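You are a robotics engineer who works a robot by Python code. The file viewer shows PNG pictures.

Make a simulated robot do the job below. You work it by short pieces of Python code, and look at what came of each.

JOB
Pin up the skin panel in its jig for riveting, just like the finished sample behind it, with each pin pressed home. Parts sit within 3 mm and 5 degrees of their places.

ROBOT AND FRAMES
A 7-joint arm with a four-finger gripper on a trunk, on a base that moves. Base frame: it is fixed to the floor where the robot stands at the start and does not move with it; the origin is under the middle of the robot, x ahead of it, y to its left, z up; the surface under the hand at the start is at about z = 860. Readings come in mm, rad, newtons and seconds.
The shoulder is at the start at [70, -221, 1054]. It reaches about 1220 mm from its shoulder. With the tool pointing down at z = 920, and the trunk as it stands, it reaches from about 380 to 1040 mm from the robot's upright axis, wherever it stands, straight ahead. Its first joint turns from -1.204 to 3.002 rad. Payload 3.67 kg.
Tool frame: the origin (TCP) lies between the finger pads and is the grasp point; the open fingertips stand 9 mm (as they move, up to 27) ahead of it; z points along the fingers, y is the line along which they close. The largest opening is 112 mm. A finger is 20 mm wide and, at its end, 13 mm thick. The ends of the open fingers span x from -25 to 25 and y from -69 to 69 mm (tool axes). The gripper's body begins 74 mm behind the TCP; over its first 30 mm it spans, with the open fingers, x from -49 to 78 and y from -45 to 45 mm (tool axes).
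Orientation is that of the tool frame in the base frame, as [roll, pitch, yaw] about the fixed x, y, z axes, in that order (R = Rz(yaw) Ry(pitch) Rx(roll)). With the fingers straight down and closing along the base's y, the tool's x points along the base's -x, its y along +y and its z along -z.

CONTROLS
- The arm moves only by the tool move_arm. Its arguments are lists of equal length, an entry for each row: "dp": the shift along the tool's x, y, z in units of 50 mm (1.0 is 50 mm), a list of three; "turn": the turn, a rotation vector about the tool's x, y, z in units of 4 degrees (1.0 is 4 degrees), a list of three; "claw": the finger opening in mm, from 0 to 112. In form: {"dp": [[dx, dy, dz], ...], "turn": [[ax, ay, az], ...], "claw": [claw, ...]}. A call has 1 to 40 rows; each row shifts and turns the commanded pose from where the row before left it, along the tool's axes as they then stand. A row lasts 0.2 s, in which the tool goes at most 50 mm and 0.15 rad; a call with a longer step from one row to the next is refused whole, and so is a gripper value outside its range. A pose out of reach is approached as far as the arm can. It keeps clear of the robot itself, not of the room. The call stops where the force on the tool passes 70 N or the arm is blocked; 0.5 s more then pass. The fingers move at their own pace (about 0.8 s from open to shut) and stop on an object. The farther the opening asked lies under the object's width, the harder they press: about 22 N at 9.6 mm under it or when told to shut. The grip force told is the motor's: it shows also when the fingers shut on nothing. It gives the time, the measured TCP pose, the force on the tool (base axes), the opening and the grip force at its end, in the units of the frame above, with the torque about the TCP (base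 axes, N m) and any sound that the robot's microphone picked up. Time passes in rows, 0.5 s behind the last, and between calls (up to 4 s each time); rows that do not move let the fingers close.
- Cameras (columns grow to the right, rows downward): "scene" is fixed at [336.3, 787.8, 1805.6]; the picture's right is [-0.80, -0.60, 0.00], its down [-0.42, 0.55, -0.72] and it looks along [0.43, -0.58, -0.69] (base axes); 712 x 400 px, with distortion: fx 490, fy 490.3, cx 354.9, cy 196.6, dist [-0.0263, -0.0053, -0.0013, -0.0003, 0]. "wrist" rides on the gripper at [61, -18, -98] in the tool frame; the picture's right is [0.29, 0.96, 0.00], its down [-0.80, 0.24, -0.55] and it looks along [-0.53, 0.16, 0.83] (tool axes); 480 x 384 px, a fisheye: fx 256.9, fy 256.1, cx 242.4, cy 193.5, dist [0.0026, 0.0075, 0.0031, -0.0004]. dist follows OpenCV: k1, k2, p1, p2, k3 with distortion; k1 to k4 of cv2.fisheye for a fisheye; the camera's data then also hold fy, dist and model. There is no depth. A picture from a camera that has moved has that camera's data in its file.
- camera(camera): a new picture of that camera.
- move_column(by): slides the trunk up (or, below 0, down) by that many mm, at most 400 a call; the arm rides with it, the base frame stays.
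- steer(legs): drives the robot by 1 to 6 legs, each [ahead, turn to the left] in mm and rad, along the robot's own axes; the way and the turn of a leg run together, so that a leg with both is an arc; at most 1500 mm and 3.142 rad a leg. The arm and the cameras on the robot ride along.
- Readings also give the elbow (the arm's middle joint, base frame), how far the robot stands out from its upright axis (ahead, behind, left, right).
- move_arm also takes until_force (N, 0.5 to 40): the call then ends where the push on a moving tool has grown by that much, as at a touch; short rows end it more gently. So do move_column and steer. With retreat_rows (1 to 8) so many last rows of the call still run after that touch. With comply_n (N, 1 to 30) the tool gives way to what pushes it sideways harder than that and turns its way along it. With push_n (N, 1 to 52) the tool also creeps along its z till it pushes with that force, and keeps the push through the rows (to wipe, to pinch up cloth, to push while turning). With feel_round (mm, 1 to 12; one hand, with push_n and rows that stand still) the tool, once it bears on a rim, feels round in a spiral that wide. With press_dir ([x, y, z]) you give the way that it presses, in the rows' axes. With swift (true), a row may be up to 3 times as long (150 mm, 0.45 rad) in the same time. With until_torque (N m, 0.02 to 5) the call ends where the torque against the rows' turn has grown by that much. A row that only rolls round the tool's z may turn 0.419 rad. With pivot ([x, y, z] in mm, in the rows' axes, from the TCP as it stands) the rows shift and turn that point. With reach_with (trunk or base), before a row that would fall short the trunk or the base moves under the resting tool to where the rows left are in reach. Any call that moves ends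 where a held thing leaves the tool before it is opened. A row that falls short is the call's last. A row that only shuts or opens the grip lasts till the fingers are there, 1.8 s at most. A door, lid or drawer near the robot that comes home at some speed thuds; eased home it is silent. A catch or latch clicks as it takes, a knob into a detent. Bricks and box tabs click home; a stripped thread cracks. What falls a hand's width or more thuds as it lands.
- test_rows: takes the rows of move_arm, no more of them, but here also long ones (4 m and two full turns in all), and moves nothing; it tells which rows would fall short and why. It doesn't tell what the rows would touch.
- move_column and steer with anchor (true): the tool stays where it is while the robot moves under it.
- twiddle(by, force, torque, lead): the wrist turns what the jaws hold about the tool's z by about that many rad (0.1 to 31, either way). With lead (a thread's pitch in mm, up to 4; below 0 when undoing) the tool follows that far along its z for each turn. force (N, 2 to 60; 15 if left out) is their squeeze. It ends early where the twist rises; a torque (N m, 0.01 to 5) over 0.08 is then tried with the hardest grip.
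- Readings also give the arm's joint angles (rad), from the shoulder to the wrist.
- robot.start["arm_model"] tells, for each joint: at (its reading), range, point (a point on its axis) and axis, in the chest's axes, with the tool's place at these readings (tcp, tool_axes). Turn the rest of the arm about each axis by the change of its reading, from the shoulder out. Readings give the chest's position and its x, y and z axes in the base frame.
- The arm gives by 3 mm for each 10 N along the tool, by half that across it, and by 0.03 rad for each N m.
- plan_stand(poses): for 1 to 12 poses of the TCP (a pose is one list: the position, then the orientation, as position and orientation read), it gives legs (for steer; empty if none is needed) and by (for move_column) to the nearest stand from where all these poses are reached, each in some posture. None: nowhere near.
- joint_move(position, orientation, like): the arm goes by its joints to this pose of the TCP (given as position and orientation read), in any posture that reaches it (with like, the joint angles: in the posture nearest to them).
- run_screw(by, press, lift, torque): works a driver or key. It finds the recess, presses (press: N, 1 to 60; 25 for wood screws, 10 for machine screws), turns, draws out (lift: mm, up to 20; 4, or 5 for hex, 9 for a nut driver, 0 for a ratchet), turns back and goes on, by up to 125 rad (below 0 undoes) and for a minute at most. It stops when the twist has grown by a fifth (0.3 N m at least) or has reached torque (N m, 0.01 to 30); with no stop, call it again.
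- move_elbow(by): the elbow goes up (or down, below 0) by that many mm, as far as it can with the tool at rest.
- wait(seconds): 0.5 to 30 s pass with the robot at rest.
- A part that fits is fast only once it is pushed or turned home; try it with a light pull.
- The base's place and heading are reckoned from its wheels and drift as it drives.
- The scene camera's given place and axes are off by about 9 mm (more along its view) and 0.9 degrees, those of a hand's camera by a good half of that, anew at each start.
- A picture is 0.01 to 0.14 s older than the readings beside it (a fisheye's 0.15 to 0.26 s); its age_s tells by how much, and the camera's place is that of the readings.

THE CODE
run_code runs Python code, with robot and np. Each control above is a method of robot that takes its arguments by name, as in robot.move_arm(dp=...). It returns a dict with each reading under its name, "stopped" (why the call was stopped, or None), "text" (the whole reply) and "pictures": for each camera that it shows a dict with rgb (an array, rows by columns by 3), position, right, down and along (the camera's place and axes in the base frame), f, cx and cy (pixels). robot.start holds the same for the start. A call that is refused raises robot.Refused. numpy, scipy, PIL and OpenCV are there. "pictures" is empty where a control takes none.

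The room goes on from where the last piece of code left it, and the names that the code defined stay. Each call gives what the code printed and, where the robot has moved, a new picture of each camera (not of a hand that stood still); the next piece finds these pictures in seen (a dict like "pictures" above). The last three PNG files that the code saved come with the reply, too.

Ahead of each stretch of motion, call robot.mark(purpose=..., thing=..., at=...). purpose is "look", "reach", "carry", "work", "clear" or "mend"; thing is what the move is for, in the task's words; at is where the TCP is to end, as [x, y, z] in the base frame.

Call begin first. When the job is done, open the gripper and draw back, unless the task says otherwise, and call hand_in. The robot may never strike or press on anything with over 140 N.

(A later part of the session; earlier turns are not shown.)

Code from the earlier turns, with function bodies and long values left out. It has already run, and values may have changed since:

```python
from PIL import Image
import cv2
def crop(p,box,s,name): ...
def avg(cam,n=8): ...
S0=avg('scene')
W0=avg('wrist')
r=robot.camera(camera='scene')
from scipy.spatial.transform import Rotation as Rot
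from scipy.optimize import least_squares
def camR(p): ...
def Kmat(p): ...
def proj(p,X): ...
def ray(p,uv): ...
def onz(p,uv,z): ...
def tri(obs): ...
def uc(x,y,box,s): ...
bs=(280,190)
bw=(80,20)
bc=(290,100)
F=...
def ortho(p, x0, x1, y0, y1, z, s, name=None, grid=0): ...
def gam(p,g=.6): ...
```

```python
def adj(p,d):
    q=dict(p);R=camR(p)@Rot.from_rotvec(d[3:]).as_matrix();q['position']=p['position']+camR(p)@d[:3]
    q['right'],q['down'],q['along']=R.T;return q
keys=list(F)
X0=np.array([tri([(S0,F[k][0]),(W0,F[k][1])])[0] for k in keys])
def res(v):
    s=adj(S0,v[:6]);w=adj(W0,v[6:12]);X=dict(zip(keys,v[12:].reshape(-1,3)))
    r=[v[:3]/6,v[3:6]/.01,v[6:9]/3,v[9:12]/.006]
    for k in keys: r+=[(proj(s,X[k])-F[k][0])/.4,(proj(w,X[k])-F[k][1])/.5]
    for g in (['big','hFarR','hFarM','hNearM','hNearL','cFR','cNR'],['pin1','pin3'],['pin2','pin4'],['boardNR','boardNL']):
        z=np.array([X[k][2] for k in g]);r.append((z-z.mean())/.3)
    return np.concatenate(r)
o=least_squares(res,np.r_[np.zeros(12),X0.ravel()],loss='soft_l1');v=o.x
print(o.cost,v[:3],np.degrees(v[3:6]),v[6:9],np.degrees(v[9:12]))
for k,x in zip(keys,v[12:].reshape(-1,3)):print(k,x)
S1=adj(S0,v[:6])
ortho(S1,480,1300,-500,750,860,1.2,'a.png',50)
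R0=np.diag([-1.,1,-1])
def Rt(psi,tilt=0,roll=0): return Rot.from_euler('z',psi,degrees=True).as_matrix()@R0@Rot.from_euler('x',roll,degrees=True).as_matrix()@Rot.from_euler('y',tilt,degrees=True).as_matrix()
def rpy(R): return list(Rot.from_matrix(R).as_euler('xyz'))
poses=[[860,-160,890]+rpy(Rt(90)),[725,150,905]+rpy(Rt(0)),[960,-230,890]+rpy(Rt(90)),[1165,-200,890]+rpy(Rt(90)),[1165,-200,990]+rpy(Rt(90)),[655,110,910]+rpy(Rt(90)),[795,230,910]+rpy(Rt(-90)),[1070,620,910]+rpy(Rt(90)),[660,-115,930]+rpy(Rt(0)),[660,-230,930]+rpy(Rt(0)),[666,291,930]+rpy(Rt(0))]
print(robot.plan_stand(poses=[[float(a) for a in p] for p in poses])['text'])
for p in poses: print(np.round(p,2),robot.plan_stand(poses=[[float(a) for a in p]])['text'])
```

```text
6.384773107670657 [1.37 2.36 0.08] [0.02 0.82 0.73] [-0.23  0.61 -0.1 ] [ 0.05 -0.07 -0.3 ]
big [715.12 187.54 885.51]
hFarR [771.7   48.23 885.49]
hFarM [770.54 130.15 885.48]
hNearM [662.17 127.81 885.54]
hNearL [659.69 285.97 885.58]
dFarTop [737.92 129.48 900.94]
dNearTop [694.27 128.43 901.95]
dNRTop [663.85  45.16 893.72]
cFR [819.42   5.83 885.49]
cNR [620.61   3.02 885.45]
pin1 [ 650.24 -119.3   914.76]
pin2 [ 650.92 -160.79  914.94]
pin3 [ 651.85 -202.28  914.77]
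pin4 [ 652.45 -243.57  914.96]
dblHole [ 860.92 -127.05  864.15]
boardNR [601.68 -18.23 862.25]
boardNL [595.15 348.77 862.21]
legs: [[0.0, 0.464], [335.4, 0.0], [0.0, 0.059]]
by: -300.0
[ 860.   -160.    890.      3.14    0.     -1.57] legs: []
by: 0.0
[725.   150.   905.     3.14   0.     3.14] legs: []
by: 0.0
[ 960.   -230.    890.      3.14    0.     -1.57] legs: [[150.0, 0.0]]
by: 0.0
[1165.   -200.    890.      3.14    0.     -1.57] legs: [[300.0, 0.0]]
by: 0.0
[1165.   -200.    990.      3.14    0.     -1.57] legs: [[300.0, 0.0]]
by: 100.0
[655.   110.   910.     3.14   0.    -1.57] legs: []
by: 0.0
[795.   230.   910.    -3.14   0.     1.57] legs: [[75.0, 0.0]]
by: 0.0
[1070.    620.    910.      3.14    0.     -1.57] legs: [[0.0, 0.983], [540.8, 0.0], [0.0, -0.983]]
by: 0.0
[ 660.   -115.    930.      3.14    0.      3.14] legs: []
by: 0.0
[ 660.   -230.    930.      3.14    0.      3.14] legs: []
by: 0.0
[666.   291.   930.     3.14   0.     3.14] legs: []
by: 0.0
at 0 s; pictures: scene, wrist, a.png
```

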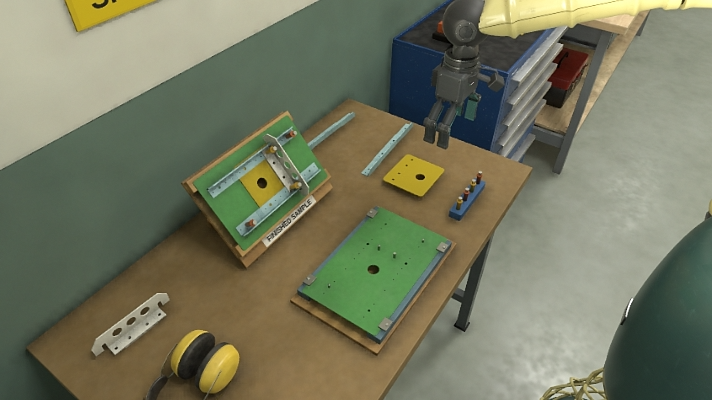

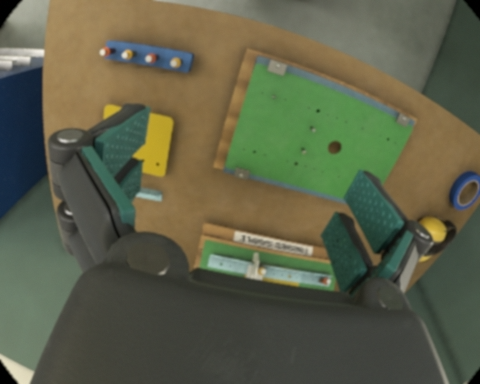

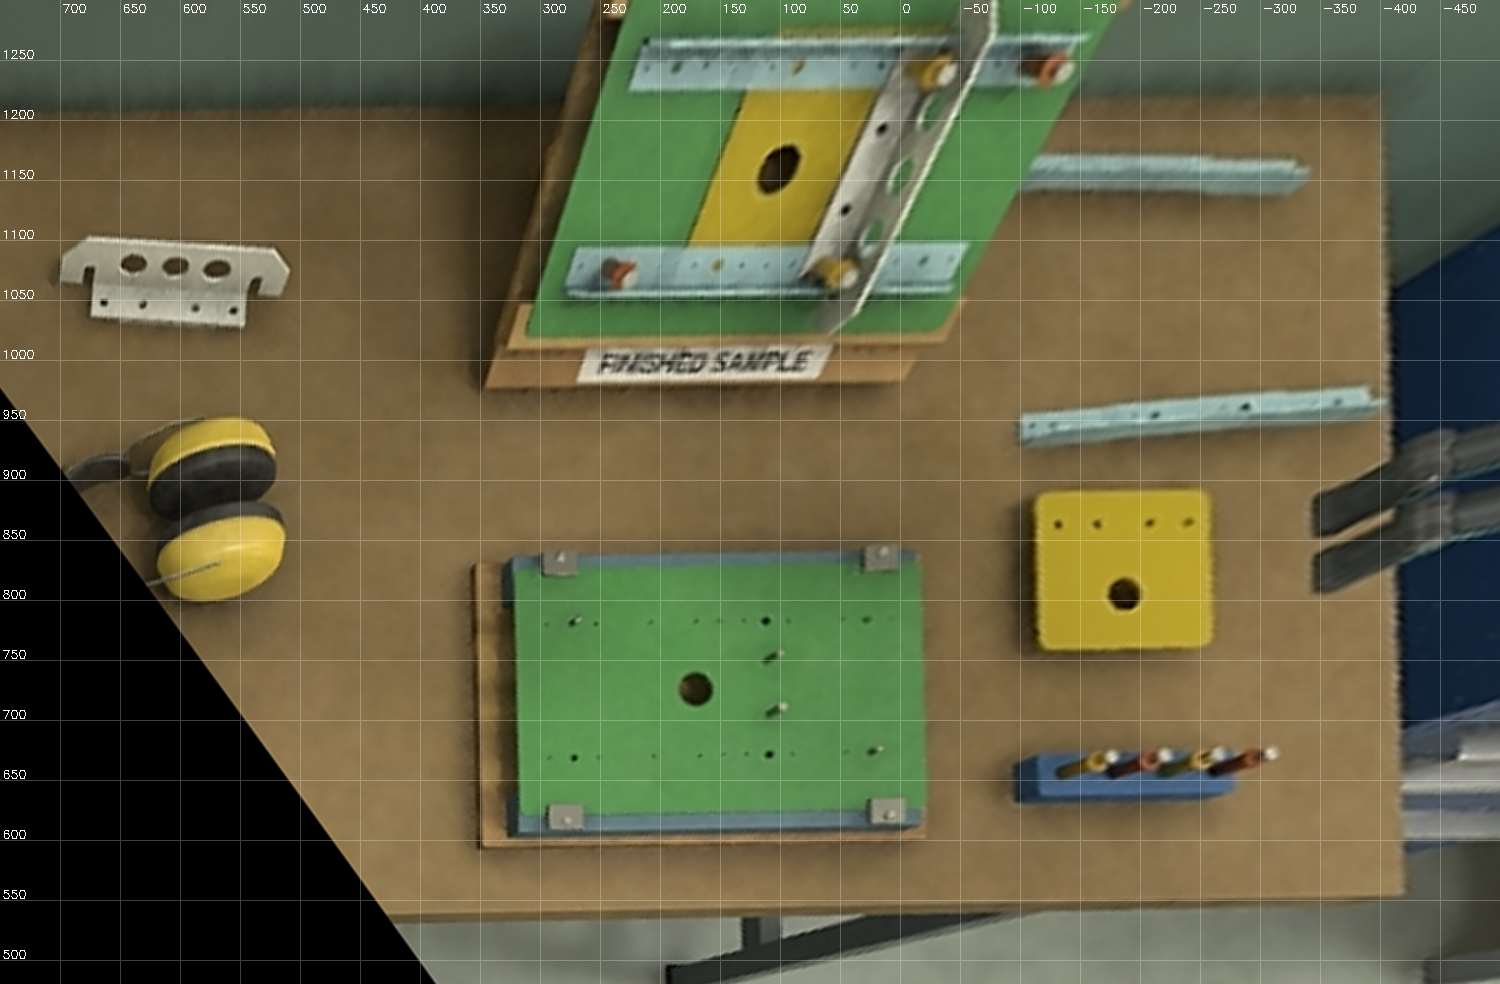

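```python
from scipy.spatial.transform import Slerp
last=robot.start
def pose(r=None):
    r=r or last; return np.array(r['position'],float),Rot.from_euler('xyz',r['orientation']).as_matrix()
claw_now=112.
def mkrows(wps,p0=None,R0_=None,c0=None,v=40,w=.12,blend=0,ease=True,n=None):
    if p0 is None: p0,R0_=pose()
    c0=claw_now if c0 is None else c0
    P=[np.array(p0,float)];Rs=[R0_];C=[c0]
    for wp in wps:
        P.append(np.array(wp[0],float));Rs.append(Rs[-1] if len(wp)<2 or wp[1] is None else wp[1]);C.append(C[-1] if len(wp)<3 or wp[2] is None else wp[2])
    P=np.array(P);RR=Rot.from_matrix(np.array(Rs))
    L=[max(np.linalg.norm(P[i+1]-P[i])/v,(RR[i].inv()*RR[i+1]).magnitude()/w,1e-3) for i in range(len(P)-1)]
    T=np.r_[0,np.cumsum(L)];sl=Slerp(T,RR)
    N=n or int(np.ceil(T[-1]+(2 if ease and T[-1]>2 else 0)))
    sp=np.ones(N)
    if ease and N>=5: sp[[0,-1]]=1/3;sp[[1,-2]]=2/3
    t=np.clip(np.cumsum(sp)/sp.sum()*T[-1],0,T[-1])
    f=lambda t:np.stack([np.interp(t,T,P[:,k]) for k in range(3)],-1)
    pts=np.array([f(ti+np.linspace(-1,1,11)*min(blend,ti,T[-1]-ti)).mean(0) for ti in t])
    Rm=sl(t).as_matrix();cl=np.interp(t,T,C)
    dp=[];tn=[];p=P[0];R=Rs[0]
    for q,Q in zip(pts,Rm):
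        dp.append((R.T@(q-p)/50).tolist());tn.append((np.degrees(Rot.from_matrix(R.T@Q).as_rotvec())/4).tolist());p,R=q,Q
    return dict(dp=dp,turn=tn,claw=[float(np.clip(c,0,112)) for c in cl])
def show(r): print('stop',r['stopped'],'|pos',r['position'],'ori',r['orientation'],'F',r['force'],'T',r['ft_torque'],'w',r['width'],'g',r['grip_force'],'q',r['joint angles'],'elb',r['elbow'],'base',r['robot x, y, heading'],'chest',r['chest position'],[l for l in r['text'].split('\n') if l.split(':')[0] not in robot.start])
def go(wps,hold=0,kw={},**k):
    global last,claw_now
    rows=mkrows(wps,**k)
    for _ in range(hold): rows['dp'].append([0,0,0]);rows['turn'].append([0,0,0]);rows['claw'].append(rows['claw'][-1])
    for i in range(0,len(rows['dp']),40):
        last=robot.move_arm(**{a:b[i:i+40] for a,b in rows.items()},**kw)
        if last['stopped']:break
    claw_now=rows['claw'][-1];show(last);return last
V={0:dict(W0,tcp=pose())}
def snap(n=8):
    k=max(V)+1;V[k]=dict(avg('wrist',n),tcp=pose(),width=last['width']);print('view',k);return V[k]
for t in (20,-20): print(t,Rt(90,t))
print(robot.test_rows(**mkrows([([820,-165,1040],Rt(90,20)),([820,-170,885],Rt(90,20)),([820,-170,950],Rt(90,20)),([700,145,950],Rt(0,20))],v=100,w=.3))['text'])
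robot.mark(purpose='reach',thing='yellow doubler plate',at=[820,-175,1040])
go([([820,-175,1040],Rt(90,20),90)])
snap();crop(V[1],(0,0,480,384),3,'a.png')
```

```text
20 [[-0.   -1.   -0.  ]
 [-0.94  0.   -0.34]
 [ 0.34  0.   -0.94]]
-20 [[-0.   -1.    0.  ]
 [-0.94  0.    0.34]
 [-0.34  0.   -0.94]]
every row is in reach
stop None |pos [820.0, -174.2, 1040.4] ori [3.14, -0.35, -1.573] F [-1.4, 0.0, 0.5] T [0.02, -0.02, 0.05] w 89.8 g 0.0 q [2.461, 0.161, 0.447, 1.491, -0.766, -1.288, -0.969] elb [421.3, -287.1, 1436.1] base [1.9, 0.6, -0.001] chest [-0.6, 0.1, 1054.8] ["joints allow a turn about the tool's z of: [2.443, -2.269]"]
wrist std 2.457417
view 1
at 4 s; pictures: scene, wrist, a.png
```

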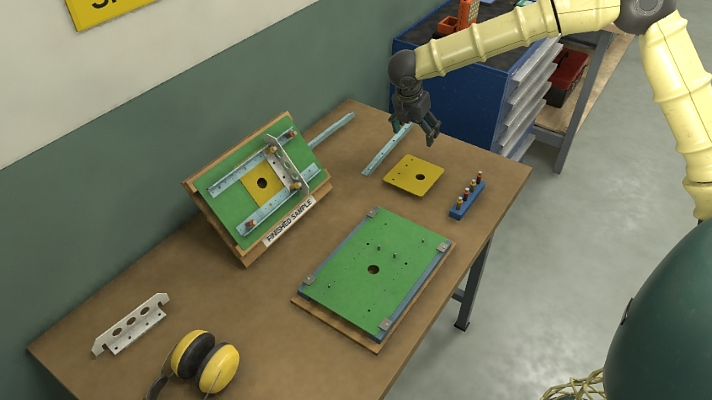

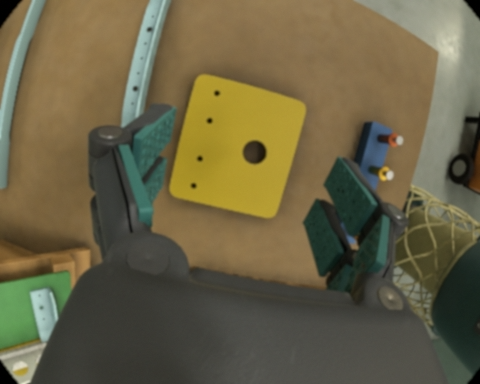

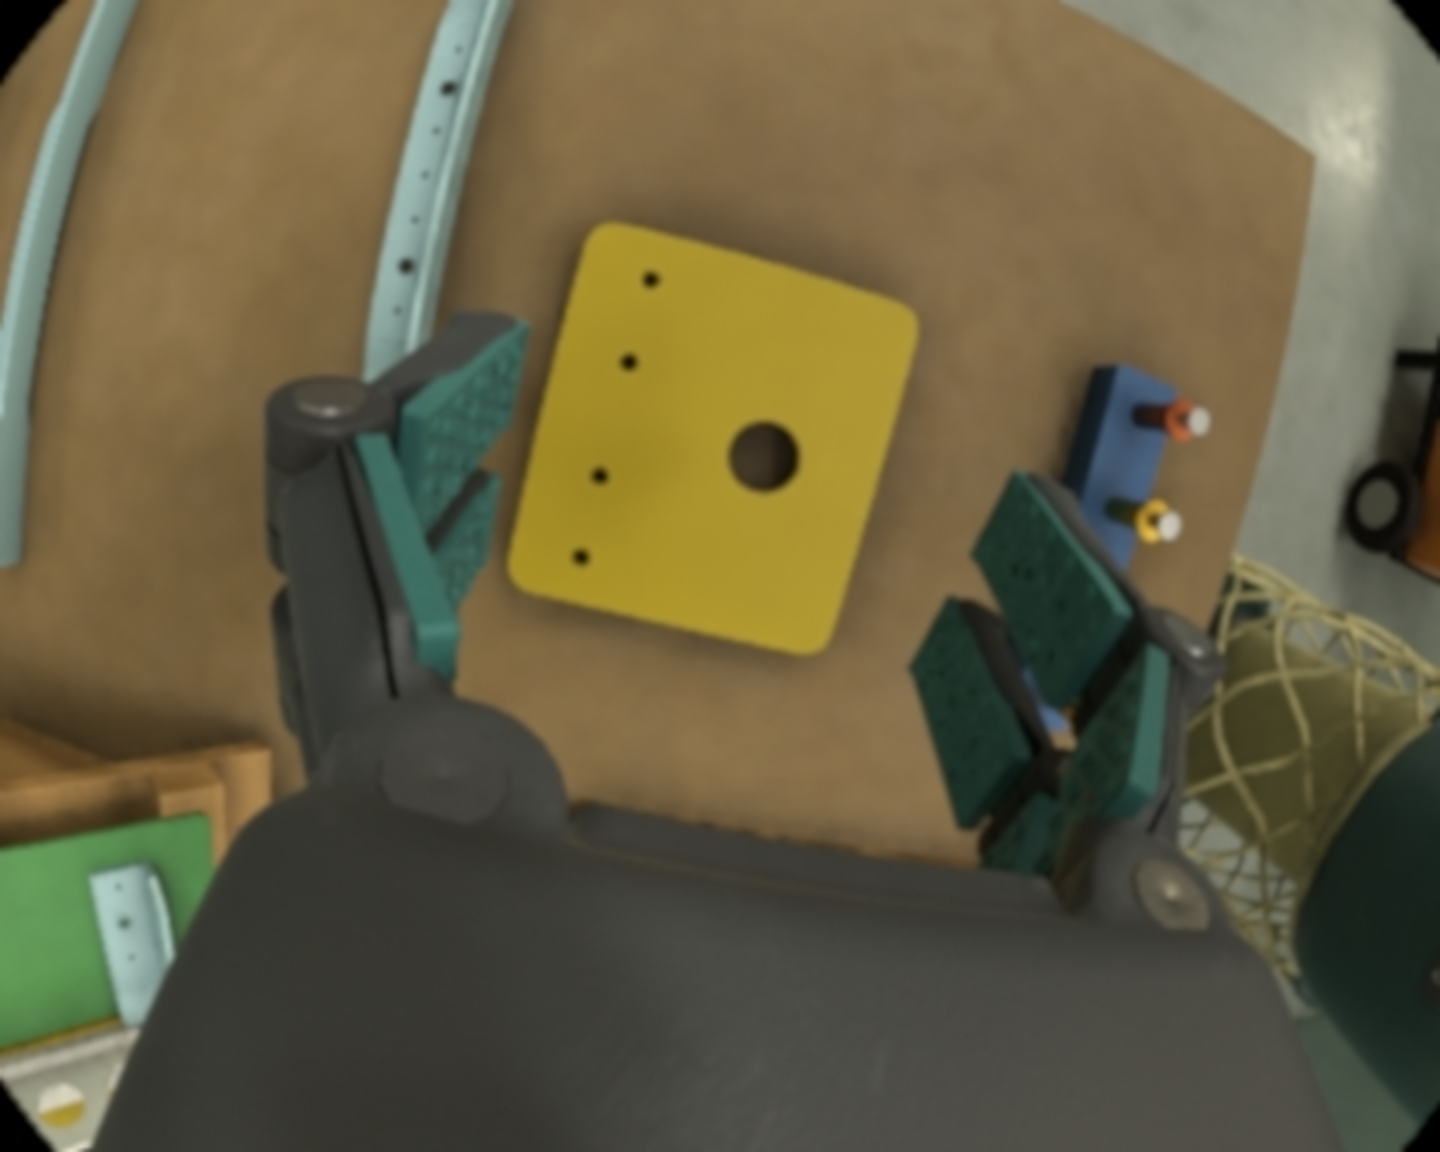

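```python
def blob(p,uv,r=4,sign=-1,ch=None):
    # gaussian spot on a planar background
    g=p['f32'].mean(2) if ch is None else p['f32'][...,ch]
    u,v=uv
    for it in range(2):
        x0,y0=int(round(u)),int(round(v));Y,X=np.mgrid[y0-r:y0+r+1,x0-r:x0+r+1]
        m=((X-u)**2+(Y-v)**2<=(r+.3)**2)&(X>=0)&(Y>=0)&(X<g.shape[1])&(Y<g.shape[0]);X=X[m];Y=Y[m];z=g[Y,X]
        f=lambda a:a[2]+a[3]*(X-u)+a[4]*(Y-v)+a[5]*np.exp(-((X-a[0])**2+(Y-a[1])**2)/2/a[6]**2)-z
        o=least_squares(f,[u,v,np.median(z),0,0,sign*np.ptp(z),r/3]);u,v=o.x[:2]
    return np.array([u,v])
from scipy.ndimage import map_coordinates,gaussian_filter1d
def edge1(g,a,n,L=4,sign=0):
    t=np.arange(-L,L+.01,.1);z=map_coordinates(g,[a[1]+t*n[1],a[0]+t*n[0]],order=1)
    d=gaussian_filter1d(z,7,order=1);d=np.abs(d) if sign==0 else d*sign
    i=np.argmax(d);lo=i;hi=i
    while lo>0 and d[lo]>.6*d[i]:lo-=1
    while hi<len(d)-1 and d[hi]>.6*d[i]:hi+=1
    w=np.clip(d[lo:hi+1]-.6*d[i],0,None)+1e-12
    return np.array(a)+np.array(n)*(t[lo:hi+1]@w/w.sum()),d[i]*10
def rim(p,uv,r,L=4,ch=1):
    g=p['f32'][...,ch];pts=[]
    for a in np.arange(0,2*np.pi,.15):
        n=np.array([np.cos(a),np.sin(a)]);pts.append(edge1(g,np.array(uv)+n*r,n,L,1)[0])
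    pts=np.array(pts);e=cv2.fitEllipse(pts.astype(np.float32));return np.array(e[0]),pts
def cropm(p,box,s,name,pts=(),g=.8,col=(255,0,0),lines=()):
    im=np.array(Image.fromarray(gam(p,g)).crop(box).resize(((box[2]-box[0])*s,(box[3]-box[1])*s),Image.BICUBIC))
    T=lambda q:(np.asarray(q)-box[:2]+.5)*s-.5
    for q in pts: cv2.drawMarker(im,tuple(int(round(a)) for a in T(q)),col,cv2.MARKER_CROSS,11,1)
    for l in lines: cv2.polylines(im,[np.round(T(l)*8).astype(np.int32)],False,col,1,cv2.LINE_AA,3)
    Image.fromarray(im).save(name)
cropm(V[1],(110,90,200,220),9,'a.png',g=.6)
cropm(V[1],(290,145,400,295),8,'b.png',g=.6)
cropm(V[0],(310,160,430,305),8,'c.png',g=.6)
for k in V:
    t,R=V[k]['tcp'];print(R.T@(V[k]['position']-t),np.round(R.T@camR(V[k]),4).T.tolist())
```

```text
[ 60.51 -19.21 -97.51] [[0.2884, 0.9575, 0.0005], [-0.7967, 0.2402, -0.5546], [-0.5311, 0.1595, 0.8321]]
[ 60.03 -19.4  -96.07] [[0.2906, 0.9568, -0.0014], [-0.7971, 0.2413, -0.5536], [-0.5293, 0.162, 0.8328]]
at 4 s; pictures: a.png, b.png, c.png
```

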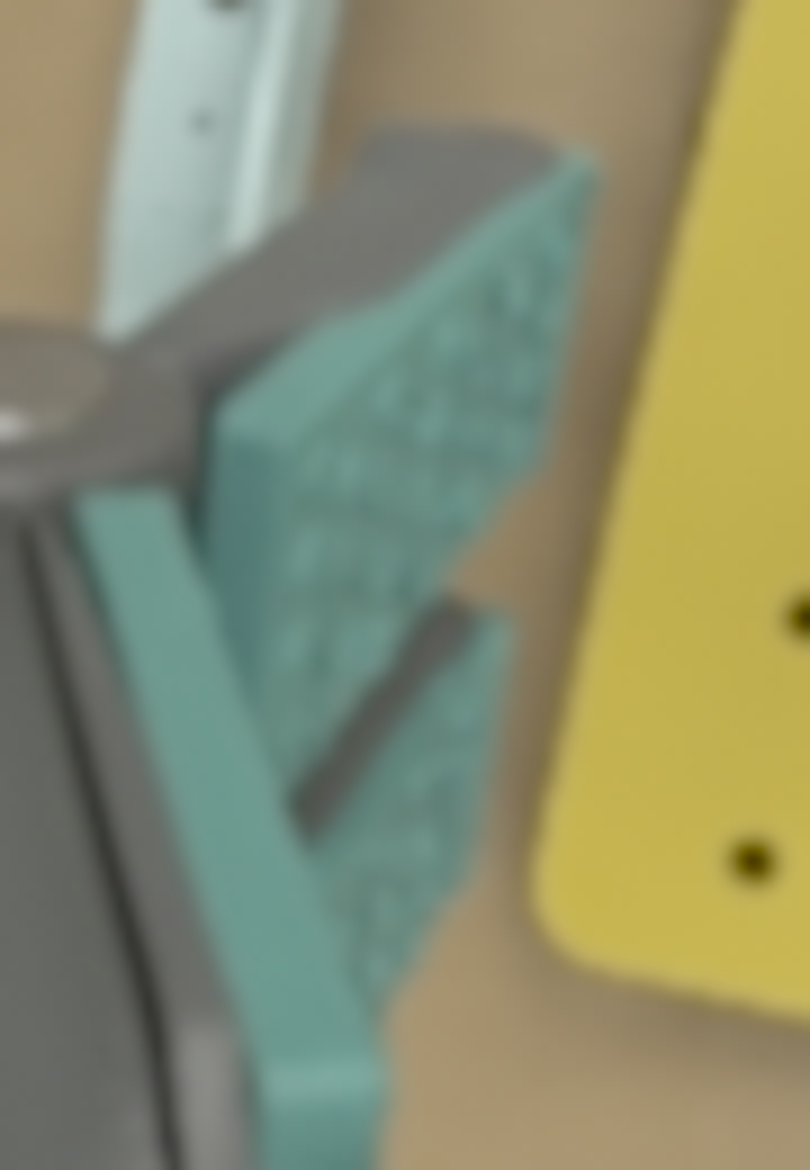

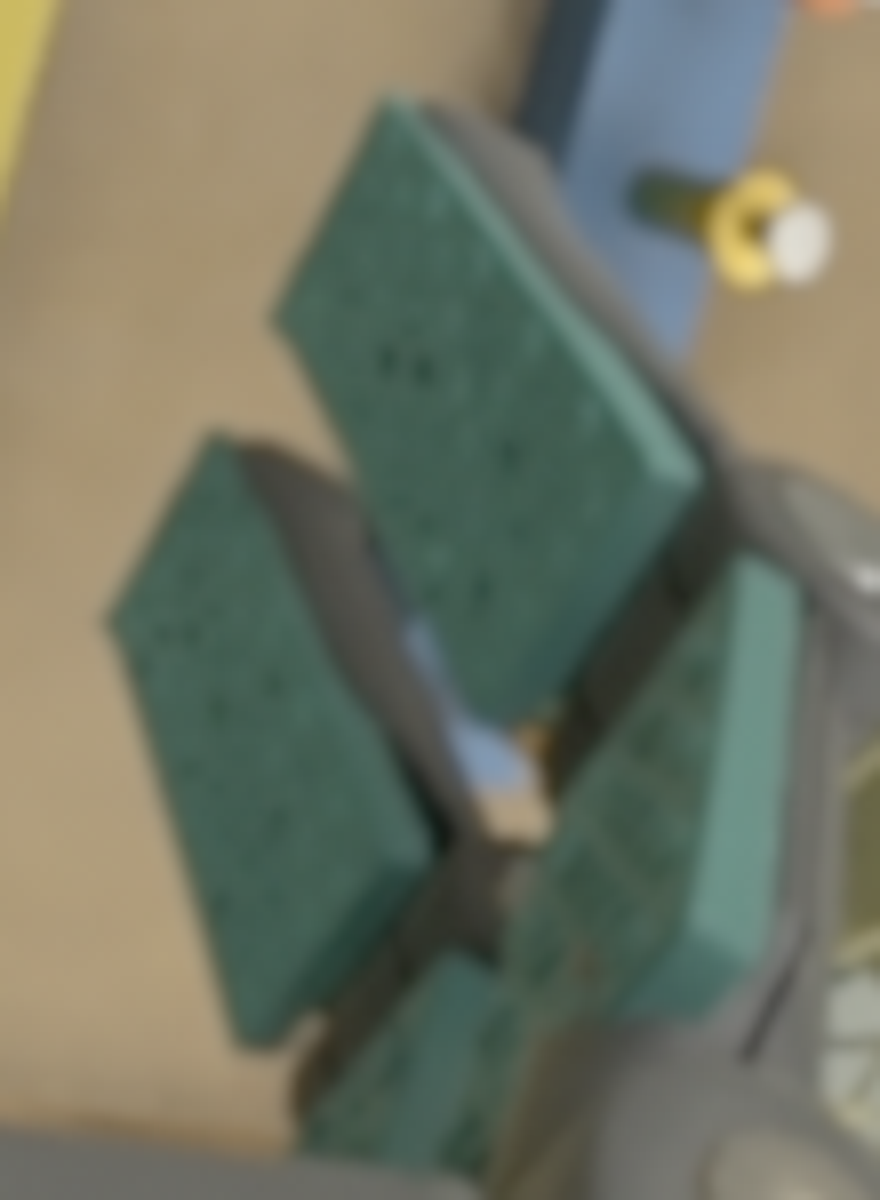

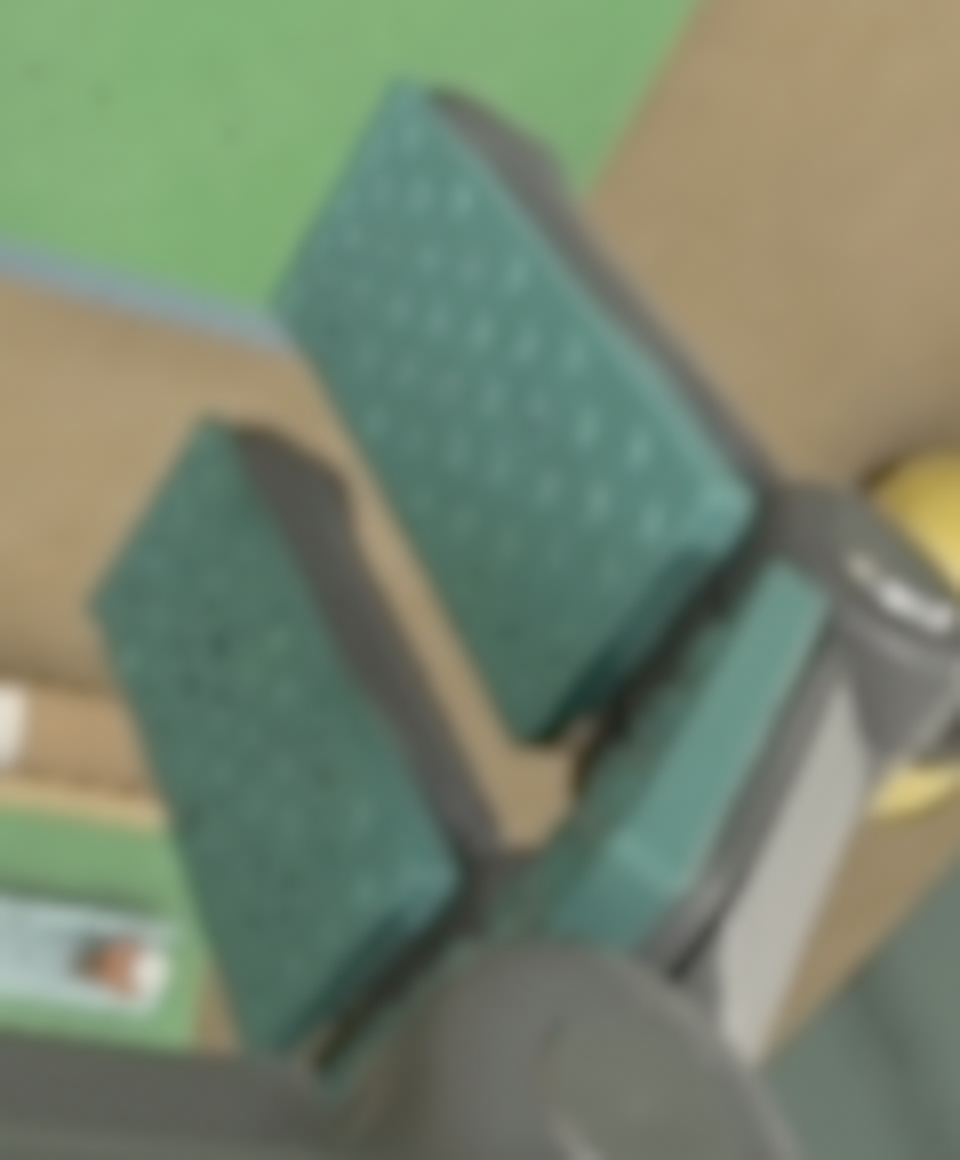

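```python
print(V[1]['position'],seen['wrist']['position'],{k:v['position'] for k,v in last['pictures'].items()})
for i in range(3):
    r=robot.camera(camera='wrist');print(r['pictures']['wrist']['position'],[k for k in r])
print(last['text'])
AM=robot.start['arm_model']
def fk_c(q):
    T=np.eye(4);pts=[]
    for i in range(7):
        a=np.array(AM['axis'][i]);a/=np.linalg.norm(a);p=np.array(AM['point'][i]);pts.append(T[:3,:3]@p+T[:3,3]);R=Rot.from_rotvec(a*(q[i]-AM['at'][i])).as_matrix()
        M=np.eye(4);M[:3,:3]=R;M[:3,3]=p-R@p;T=T@M
    return T[:3,:3]@AM['tcp']+T[:3,3],T[:3,:3]@np.array(AM['tool_axes']).T,np.array(pts)
for r in (robot.start,last):
    t,R,_=fk_c(r['joint angles']);print(np.array(r['chest axes']).T@t+r['chest position'],r['position'])
CT=dict(W0);CT['position']=np.array([60.8,-18.3,-97.8]);Rc=V[0]['tcp'][1].T@camR(V[0]);CT['right'],CT['down'],CT['along']=Rc.T
tips={1:[(uc(598,158,(110,90),9),25,-1),(uc(545,472,(110,90),9),5,-1),(uc(515,612,(110,90),9),-5,-1),(uc(470,885,(110,90),9),-25,-1),
 (uc(388,88,(290,145),8),25,1),(uc(268,320,(290,145),8),5,1),(uc(213,428,(290,145),8),-5,1),(uc(103,622,(290,145),8),-25,1)],
 0:[(uc(396,72,(310,160),8),25,1),(uc(268,305,(310,160),8),5,1),(uc(203,412,(310,160),8),-5,1),(uc(86,603,(310,160),8),-25,1),(uc(545,200,(90,85),9),25,-1),(uc(495,530,(90,85),9),5,-1)]}
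for k in tips:
    w={0:112.2,1:89.8}[k]
    for uv,x,s in tips[k]:
        d=ray(CT,uv);print(k,x,s,'on y',CT['position']+d*(s*w/2-CT['position'][1])/d[1],'on x',CT['position']+d*(x-CT['position'][0])/d[0])
```

```text
[ 839.5 -197.7 1151.2] [ 839.5 -197.7 1151.2] {}
[ 839.5 -197.7 1151.2] ['stopped', 'text', 'taken', 'pictures']
[ 839.5 -197.7 1151.2] ['stopped', 'text', 'taken', 'pictures']
[ 839.5 -197.7 1151.2] ['stopped', 'text', 'taken', 'pictures']
t: 3.7
position: [820.0, -174.2, 1040.4]
orientation: [3.14, -0.35, -1.573]
force: [-1.4, 0.0, 0.5]
ft_torque: [0.02, -0.02, 0.05]
width: 89.8
grip_force: 0.0
joint angles: [2.461, 0.161, 0.447, 1.491, -0.766, -1.288, -0.969]
elbow: [421.3, -287.1, 1436.1]
joints allow a turn about the tool's z of: [2.443, -2.269]
trunk travel left (down, up): [-502.0, 338.0]
robot x, y, heading: [1.9, 0.6, -0.001]
stands out: [888.0, 280.0, 300.0, 373.0]
chest position: [-0.6, 0.1, 1054.8]
chest axes: [[1.0, 0.0, -0.0001], [0.0, 1.0, 0.0002], [0.0001, -0.0002, 1.0]]
[ 653.57   -6.67 1213.23] [654.2, -7.3, 1213.2]
[ 819.13 -174.14 1040.  ] [820.0, -174.2, 1040.4]
1 25 -1 on y [ 15.37 -44.9   46.54] on x [ 25.   -39.26  15.95]
1 5 -1 on y [ -8.87 -44.9   49.38] on x [  5.   -39.61  20.08]
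1 -5 -1 on y [-19.07 -44.9   47.06] on x [ -5.   -40.21  21.54]
1 -25 -1 on y [-42.24 -44.9   45.65] on x [-25.   -40.45  21.64]
1 25 1 on y [23.66 44.9  18.69] on x [25.   42.62 14.5 ]
1 5 1 on y [ 4.87 44.9  18.84] on x [ 5.   44.75 18.56]
1 -5 1 on y [-4.36 44.9  18.5 ] on x [-5.   45.52 19.65]
1 -25 1 on y [-23.34  44.9   18.92] on x [-25.    46.15  21.23]
0 25 1 on y [22.98 56.1  12.1 ] on x [25.   52.13  6.24]
0 5 1 on y [ 4.14 56.1  11.68] on x [ 5.   54.97 10.03]
0 -5 1 on y [-5.54 56.1  11.83] on x [-5.   55.49 10.93]
0 -25 1 on y [-24.27  56.1   11.65] on x [-25.    56.74  12.59]
0 25 -1 on y [ 17.18 -56.1   31.3 ] on x [ 25.   -49.32   8.14]
0 5 -1 on y [ -4.57 -56.1   30.62] on x [  5.   -50.57  11.82]
at 4 s; pictures: none, as the robot has not moved
```

```python
PAR={};PRI={};OBS=[]
def par(n,v,s=None):
    PAR[n]=np.array(np.atleast_1d(v),float)
    if s is not None: PRI[n]=(PAR[n].copy(),np.ones_like(PAR[n])*s)
par('sc',np.zeros(6),[6,6,8,.01,.01,.01]);par('wc',np.zeros(6),[3,3,4,.006,.006,.006]);par('wf',0,.003);par('sf',0,.003)
par('dim',[55,38,120,22,20],3);par('jig',[716,166,883,.02],[30,30,30,.2]);par('dbl',[822,-180,862,1.59],[30,30,30,.2]);par('st1',[955,-245,858,.08],[30,30,30,.2])
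par('tip0',[9.5],1.5);par('tip1',[18],5);par('fx',[24.5,5.2,0],[.5,.5,.8])
def place(P,X):
    X=np.asarray(X,float);R=Rot.from_euler('z',P[3]).as_matrix()
    if len(P)>4: R=R@Rot.from_rotvec([P[4],P[5],0]).as_matrix()
    return X@R.T+P[:3]
def loc(n,P=None):
    a,b,c,d,e=(P or PAR)['dim']
    return {'big':(0,e,0),'FR':(a,-c,0),'FM':(a,-b,0),'NM':(-a,-b,0),'NL':(-a,c,0),'NR':(-a,-c,0),'FL':(a,c,0),'dF':(d,-b,0),'dN':(-d,-b,0),
            's-c':(0,-c,-3),'s-b':(0,-b,0),'s+b':(0,b,0),'s+c':(0,c,-3)}[n]
def pt(o,n,dz=0): return lambda P:place(P[o],np.add(loc(n,P),[0,0,P[dz][0] if isinstance(dz,str) else dz]))
def free(n): return lambda P:P[n]
CAMT=np.array([60.6,-18.6,-97.5])
def nomtool(k):
    R=camR(V[k])@Rc.T;t=V[k]['position']-R@CAMT;t2,R2=V[k]['tcp']
    return (t+t2)/2,Rot.from_matrix([R,R2]).mean().as_matrix()
NT={}
def tool(k,P=None):
    P=P or PAR
    if k not in NT: NT[k]=nomtool(k)
    t,R=NT[k];d=P.get('v%d'%k,np.zeros(6));return t+d[:3],R@Rot.from_rotvec(d[3:]).as_matrix()
CT['position']=CAMT
def cam(k,P=None):
    P=P or PAR
    if isinstance(k,str) and k[0]=='S':
        q=adj(SV[k],P['sc']);f=1+P['sf'][0]
    else:
        q=adj(CT,P['wc']);f=1+P['wf'][0]
        if k!='T':
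            t,R=tool(k,P);C=R@camR(q);q=dict(V[k],position=t+R@q['position']);q['right'],q['down'],q['along']=C.T
    q['f']*=f;q['fy']*=f;return q
SV={'S':S0}
def ob(k,name,fn,uv,s):
    if isinstance(k,int) and 'v%d'%k not in PAR: par('v%d'%k,np.zeros(6),[.5,.5,.5,.002,.002,.002])
    OBS[:]=[o for o in OBS if not(o[0]==k and o[1]==name)];OBS.append((k,name,fn,np.array(uv,float),s))
EXTRA=[]
def solve(only=None,views=None,verbose=1.5):
    ns=[n for n in PAR if only is None or n in only];idx=np.cumsum([0]+[len(PAR[n]) for n in ns])
    O=[o for o in OBS if views is None or o[0] in views];ks=set(o[0] for o in O)
    def un(v): return dict(PAR,**{n:v[idx[i]:idx[i+1]] for i,n in enumerate(ns)})
    def one(C,P,o):
        k,name,fn,uv,s=o;X=fn(P);u=proj(C[k],X)
        if u.ndim==1: return (u-uv)/s
        n=np.cross(X[0]-C[k]['position'],X[1]-C[k]['position']);n/=np.linalg.norm(n)
        return np.atleast_1d(ray(C[k],uv)@n)*C[k]['f']/s
    def res(v):
        P=un(v);C={k:cam(k,P) for k in ks}
        r=np.concatenate([one(C,P,o) for o in O]);r=np.sign(r)*np.sqrt(8*(np.sqrt(1+r*r/4)-1))
        return np.concatenate([r]+[(P[n]-PRI[n][0])/PRI[n][1] for n in ns if n in PRI]+[np.atleast_1d(e(P)) for e in EXTRA])
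    o=least_squares(res,np.concatenate([PAR[n] for n in ns]),x_scale='jac',max_nfev=15,ftol=1e-5);PAR.update(un(o.x))
    sd=np.sqrt(np.diag(np.linalg.pinv(o.jac.T@o.jac)));C={k:cam(k) for k in ks}
    global SD;SD={n:sd[idx[i]:idx[i+1]] for i,n in enumerate(ns)}
    print('cost',round(o.cost,1),'n',len(o.fun)-len(o.x))
    for q in O:
        r=one(C,PAR,q)
        if np.abs(r).max()>verbose: print('  res',q[0],q[1],r*q[4])
def pr(*ns):
    for n in ns: print(n,np.round(PAR[n],4).tolist(),'+-',np.round(SD.get(n,0),3).tolist())
for n,k in (('FR','hFarR'),('FM','hFarM'),('NM','hNearM'),('NL','hNearL')):
    ob('S','j'+n,pt('jig',n),blob(S0,F[k][0],3),.25);ob(0,'j'+n,pt('jig',n),blob(W0,F[k][1],4),.25)
ob('S','jbig',pt('jig','big'),rim(S0,F['big'][0],5,3)[0],.25);ob(0,'jbig',pt('jig','big'),rim(W0,F['big'][1],6.5,3)[0],.25)
par('dh',15,5);par('dh2',8,5)
for n,k,h in(('dF','dFarTop','dh'),('dN','dNearTop','dh'),('NR','dNRTop','dh2')):
    ob('S','jt'+n,pt('jig',n,h),F[k][0],.6);ob(0,'jt'+n,pt('jig',n,h),F[k][1],.6)
for n,s,w in (('FM',(618,477),(581,557)),('dF',(654,440),(600,475)),('dN',(699,392),(628,361)),('NM',(732,358),(651,279))):
    ob('S','d'+n,pt('dbl',n),blob(S0,uc(*s,bc,6),3),.25);ob(1,'d'+n,pt('dbl',n),blob(V[1],uc(*w,(0,0),3),6),.2)
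ob(0,'dFM',pt('dbl','FM'),blob(W0,F['dblHole'][1],4),.25)
ob('S','dbig',pt('dbl','big'),rim(S0,uc(782,461,bc,6),4,2.5)[0],.25);c,rp=rim(V[1],uc(764,457,(0,0),3),12);ob(1,'dbig',pt('dbl','big'),c,.2)
for n,s,w in (('s-b',(622,243),(448,89)),('s+b',(554,320),(406,266))):
    ob('S','s1'+n,pt('st1',n),blob(S0,uc(*s,bc,6),2),.4);ob(1,'s1'+n,pt('st1',n),blob(V[1],uc(*w,(0,0),3),5),.3)
par('rack',[651,-181,914,.02],[30,30,30,.2]);par('rs',42,3)
def pinpt(i,dz=0): return lambda P:place(P['rack'],[0,(2.5-i)*P['rs'][0],dz])
for i in (1,2,3,4):
    ob('S','p%d'%i,pinpt(i),F['pin%d'%i][0],.5);ob(0,'p%d'%i,pinpt(i),F['pin%d'%i][1],.5)
ob(1,'p3',pinpt(3),uc(803,241,(290,145),8),.5);ob(1,'p4',pinpt(4),uc(1199,421,(0,0),3),.5)
def tippt(k,x,s,w): return lambda P:np.array([np.sign(x)*(P['fx'][0] if abs(x)>10 else P['fx'][1]),s*(w/2+P['fx'][2]),P['tip%d'%k][0]])
for k in tips:
    for uv,x,s in tips[k]: ob('T','t%d_%d_%d'%(k,x,s),tippt(k,x,s,{0:112.1,1:89.9}[k]),uv,1.)
solve();pr(*PAR)
X=onz(cam(1),rp,PAR['dbl'][2]);print('hole r',np.linalg.norm(X-place(PAR['dbl'],loc('big')),axis=1).mean())
ortho(cam(1),730,1010,-330,-70,PAR['dbl'][2],4,'a.png',10);
```

```text
cost 14.7 n 110
sc [6.0389, 2.5092, 0.1147, 0.0041, 0.0176, 0.0123] +- [4.604, 4.253, 5.796, 0.003, 0.003, 0.004]
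wc [-1.3714, 1.7385, -7.54, 0.0089, -0.0058, -0.0058] +- [0.443, 0.855, 1.686, 0.003, 0.003, 0.002]
wf [-0.0005] +- [0.003]
sf [0.0005] +- [0.003]
dim [53.8321, 37.9816, 119.9716, 21.8666, 19.7846] +- [0.284, 0.34, 0.666, 0.189, 0.323]
jig [709.5219, 161.7374, 891.7511, 0.0177] +- [1.09, 1.238, 2.537, 0.003]
dbl [815.8442, -185.6013, 872.6622, 1.5864] +- [0.682, 0.818, 2.268, 0.004]
st1 [954.2037, -262.2643, 860.8391, 0.0789] +- [1.27, 1.292, 2.867, 0.008]
tip0 [10.2083] +- [1.29]
tip1 [18.8658] +- [1.391]
fx [24.6152, 4.9667, -0.4236] +- [0.308, 0.223, 0.513]
v0 [-0.0544, -0.0644, 0.025, 0.001, 0.0008, -0.0011] +- [0.49, 0.484, 0.483, 0.002, 0.002, 0.002]
dh [15.4452] +- [1.188]
dh2 [8.3736] +- [1.923]
v1 [0.1002, 0.0897, -0.0198, -0.0, 0.0, 0.0014] +- [0.492, 0.486, 0.484, 0.002, 0.002, 0.002]
rack [645.8356, -188.0561, 919.3984, 0.0187] +- [0.9, 0.916, 2.09, 0.008]
rs [42.0749] +- [0.337]
hole r 13.282475185364078
at 4 s; pictures: a.png
```

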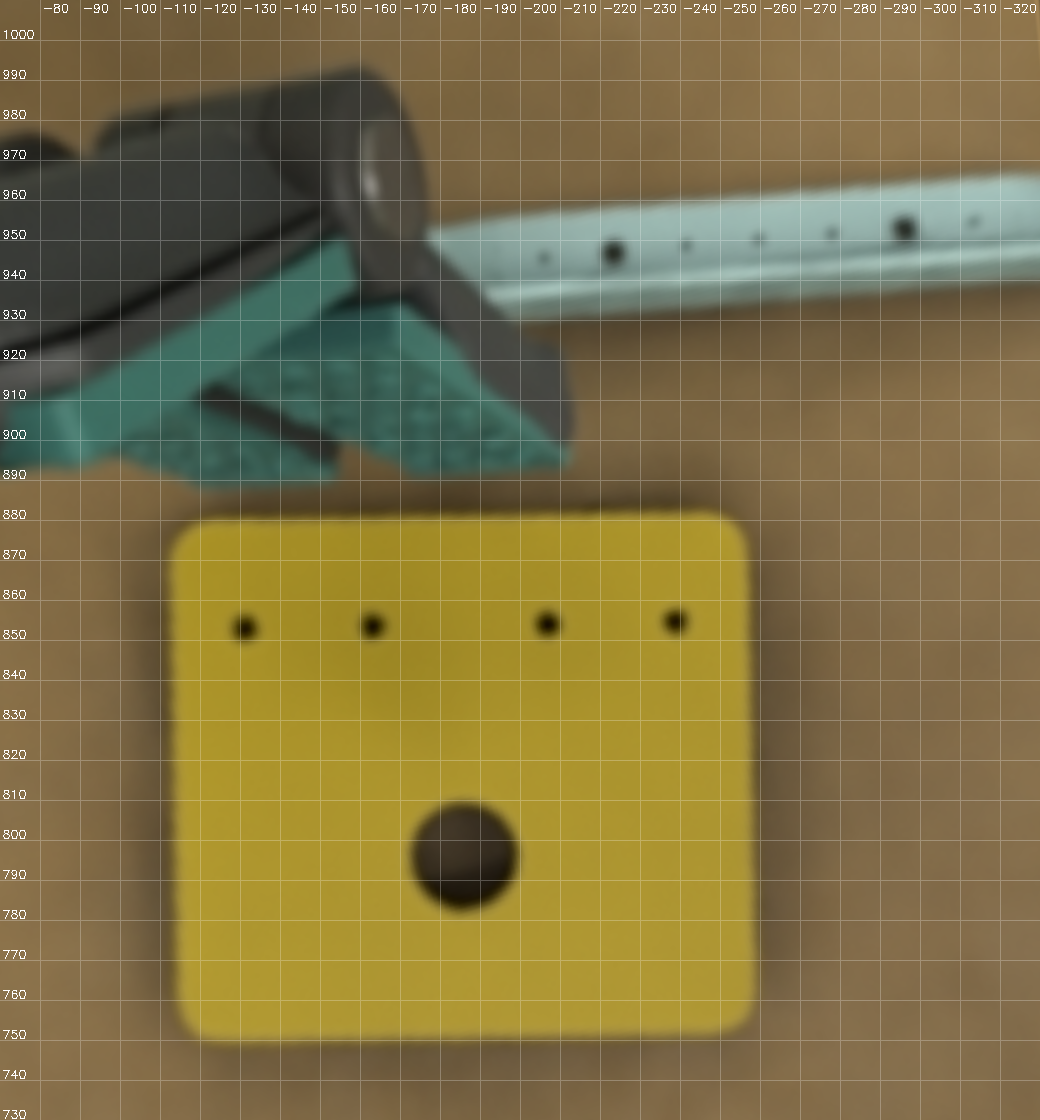

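```python
def orthoP(p,O,U,Vv,ur,vr,s,name=None,grid=0,g=.6):
    us=np.arange(ur[0],ur[1],1/s);vs=np.arange(vr[0],vr[1],1/s);A,B=np.meshgrid(us,vs)
    uv=proj(p,np.array(O)+A[...,None]*np.array(U)+B[...,None]*np.array(Vv)).astype(np.float32)
    im=cv2.remap(gam(p,g),uv[...,0],uv[...,1],cv2.INTER_CUBIC)
    if grid:
        ov=im.copy()
        for u in np.arange(np.ceil(ur[0]/grid)*grid,ur[1],grid): c=int(round((u-ur[0])*s));cv2.line(ov,(c,0),(c,im.shape[0]),(255,255,255),1)
        for u in np.arange(np.ceil(vr[0]/grid)*grid,vr[1],grid): c=int(round((u-vr[0])*s));cv2.line(ov,(0,c),(im.shape[1],c),(255,255,255),1)
        im=cv2.addWeighted(im,.75,ov,.25,0)
        for u in np.arange(np.ceil(ur[0]/grid)*grid,ur[1],grid): cv2.putText(im,'%d'%u,(int((u-ur[0])*s)+2,12),0,.4,(255,255,255))
        for u in np.arange(np.ceil(vr[0]/grid)*grid,vr[1],grid): cv2.putText(im,'%d'%u,(2,int((u-vr[0])*s)-2),0,.4,(255,255,255))
    if name: Image.fromarray(im).save(name)
    return im
def tcam(k): return dict(cam('T'),rgb=V[k]['rgb'],f32=V[k]['f32'])
a=orthoP(tcam(1),[24.8,0,0],[0,1,0],[0,0,1],(-70,-35),(-30,30),16,grid=5)
b=orthoP(tcam(0),[24.8,0,0],[0,1,0],[0,0,1],(-81,-46),(-39,21),16,grid=5)
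c=orthoP(tcam(1),[-5,0,0],[0,1,0],[0,0,1],(35,70),(-30,30),16,grid=5)
Image.fromarray(np.hstack([a,b,c])).save('a.png')
crop(gam(S0,.6),(415,85,490,155),14,'b.png')
cropm(V[1],(235,132,275,172),20,'c.png',g=.5)
```

```text
at 4 s; pictures: a.png, b.png, c.png
```

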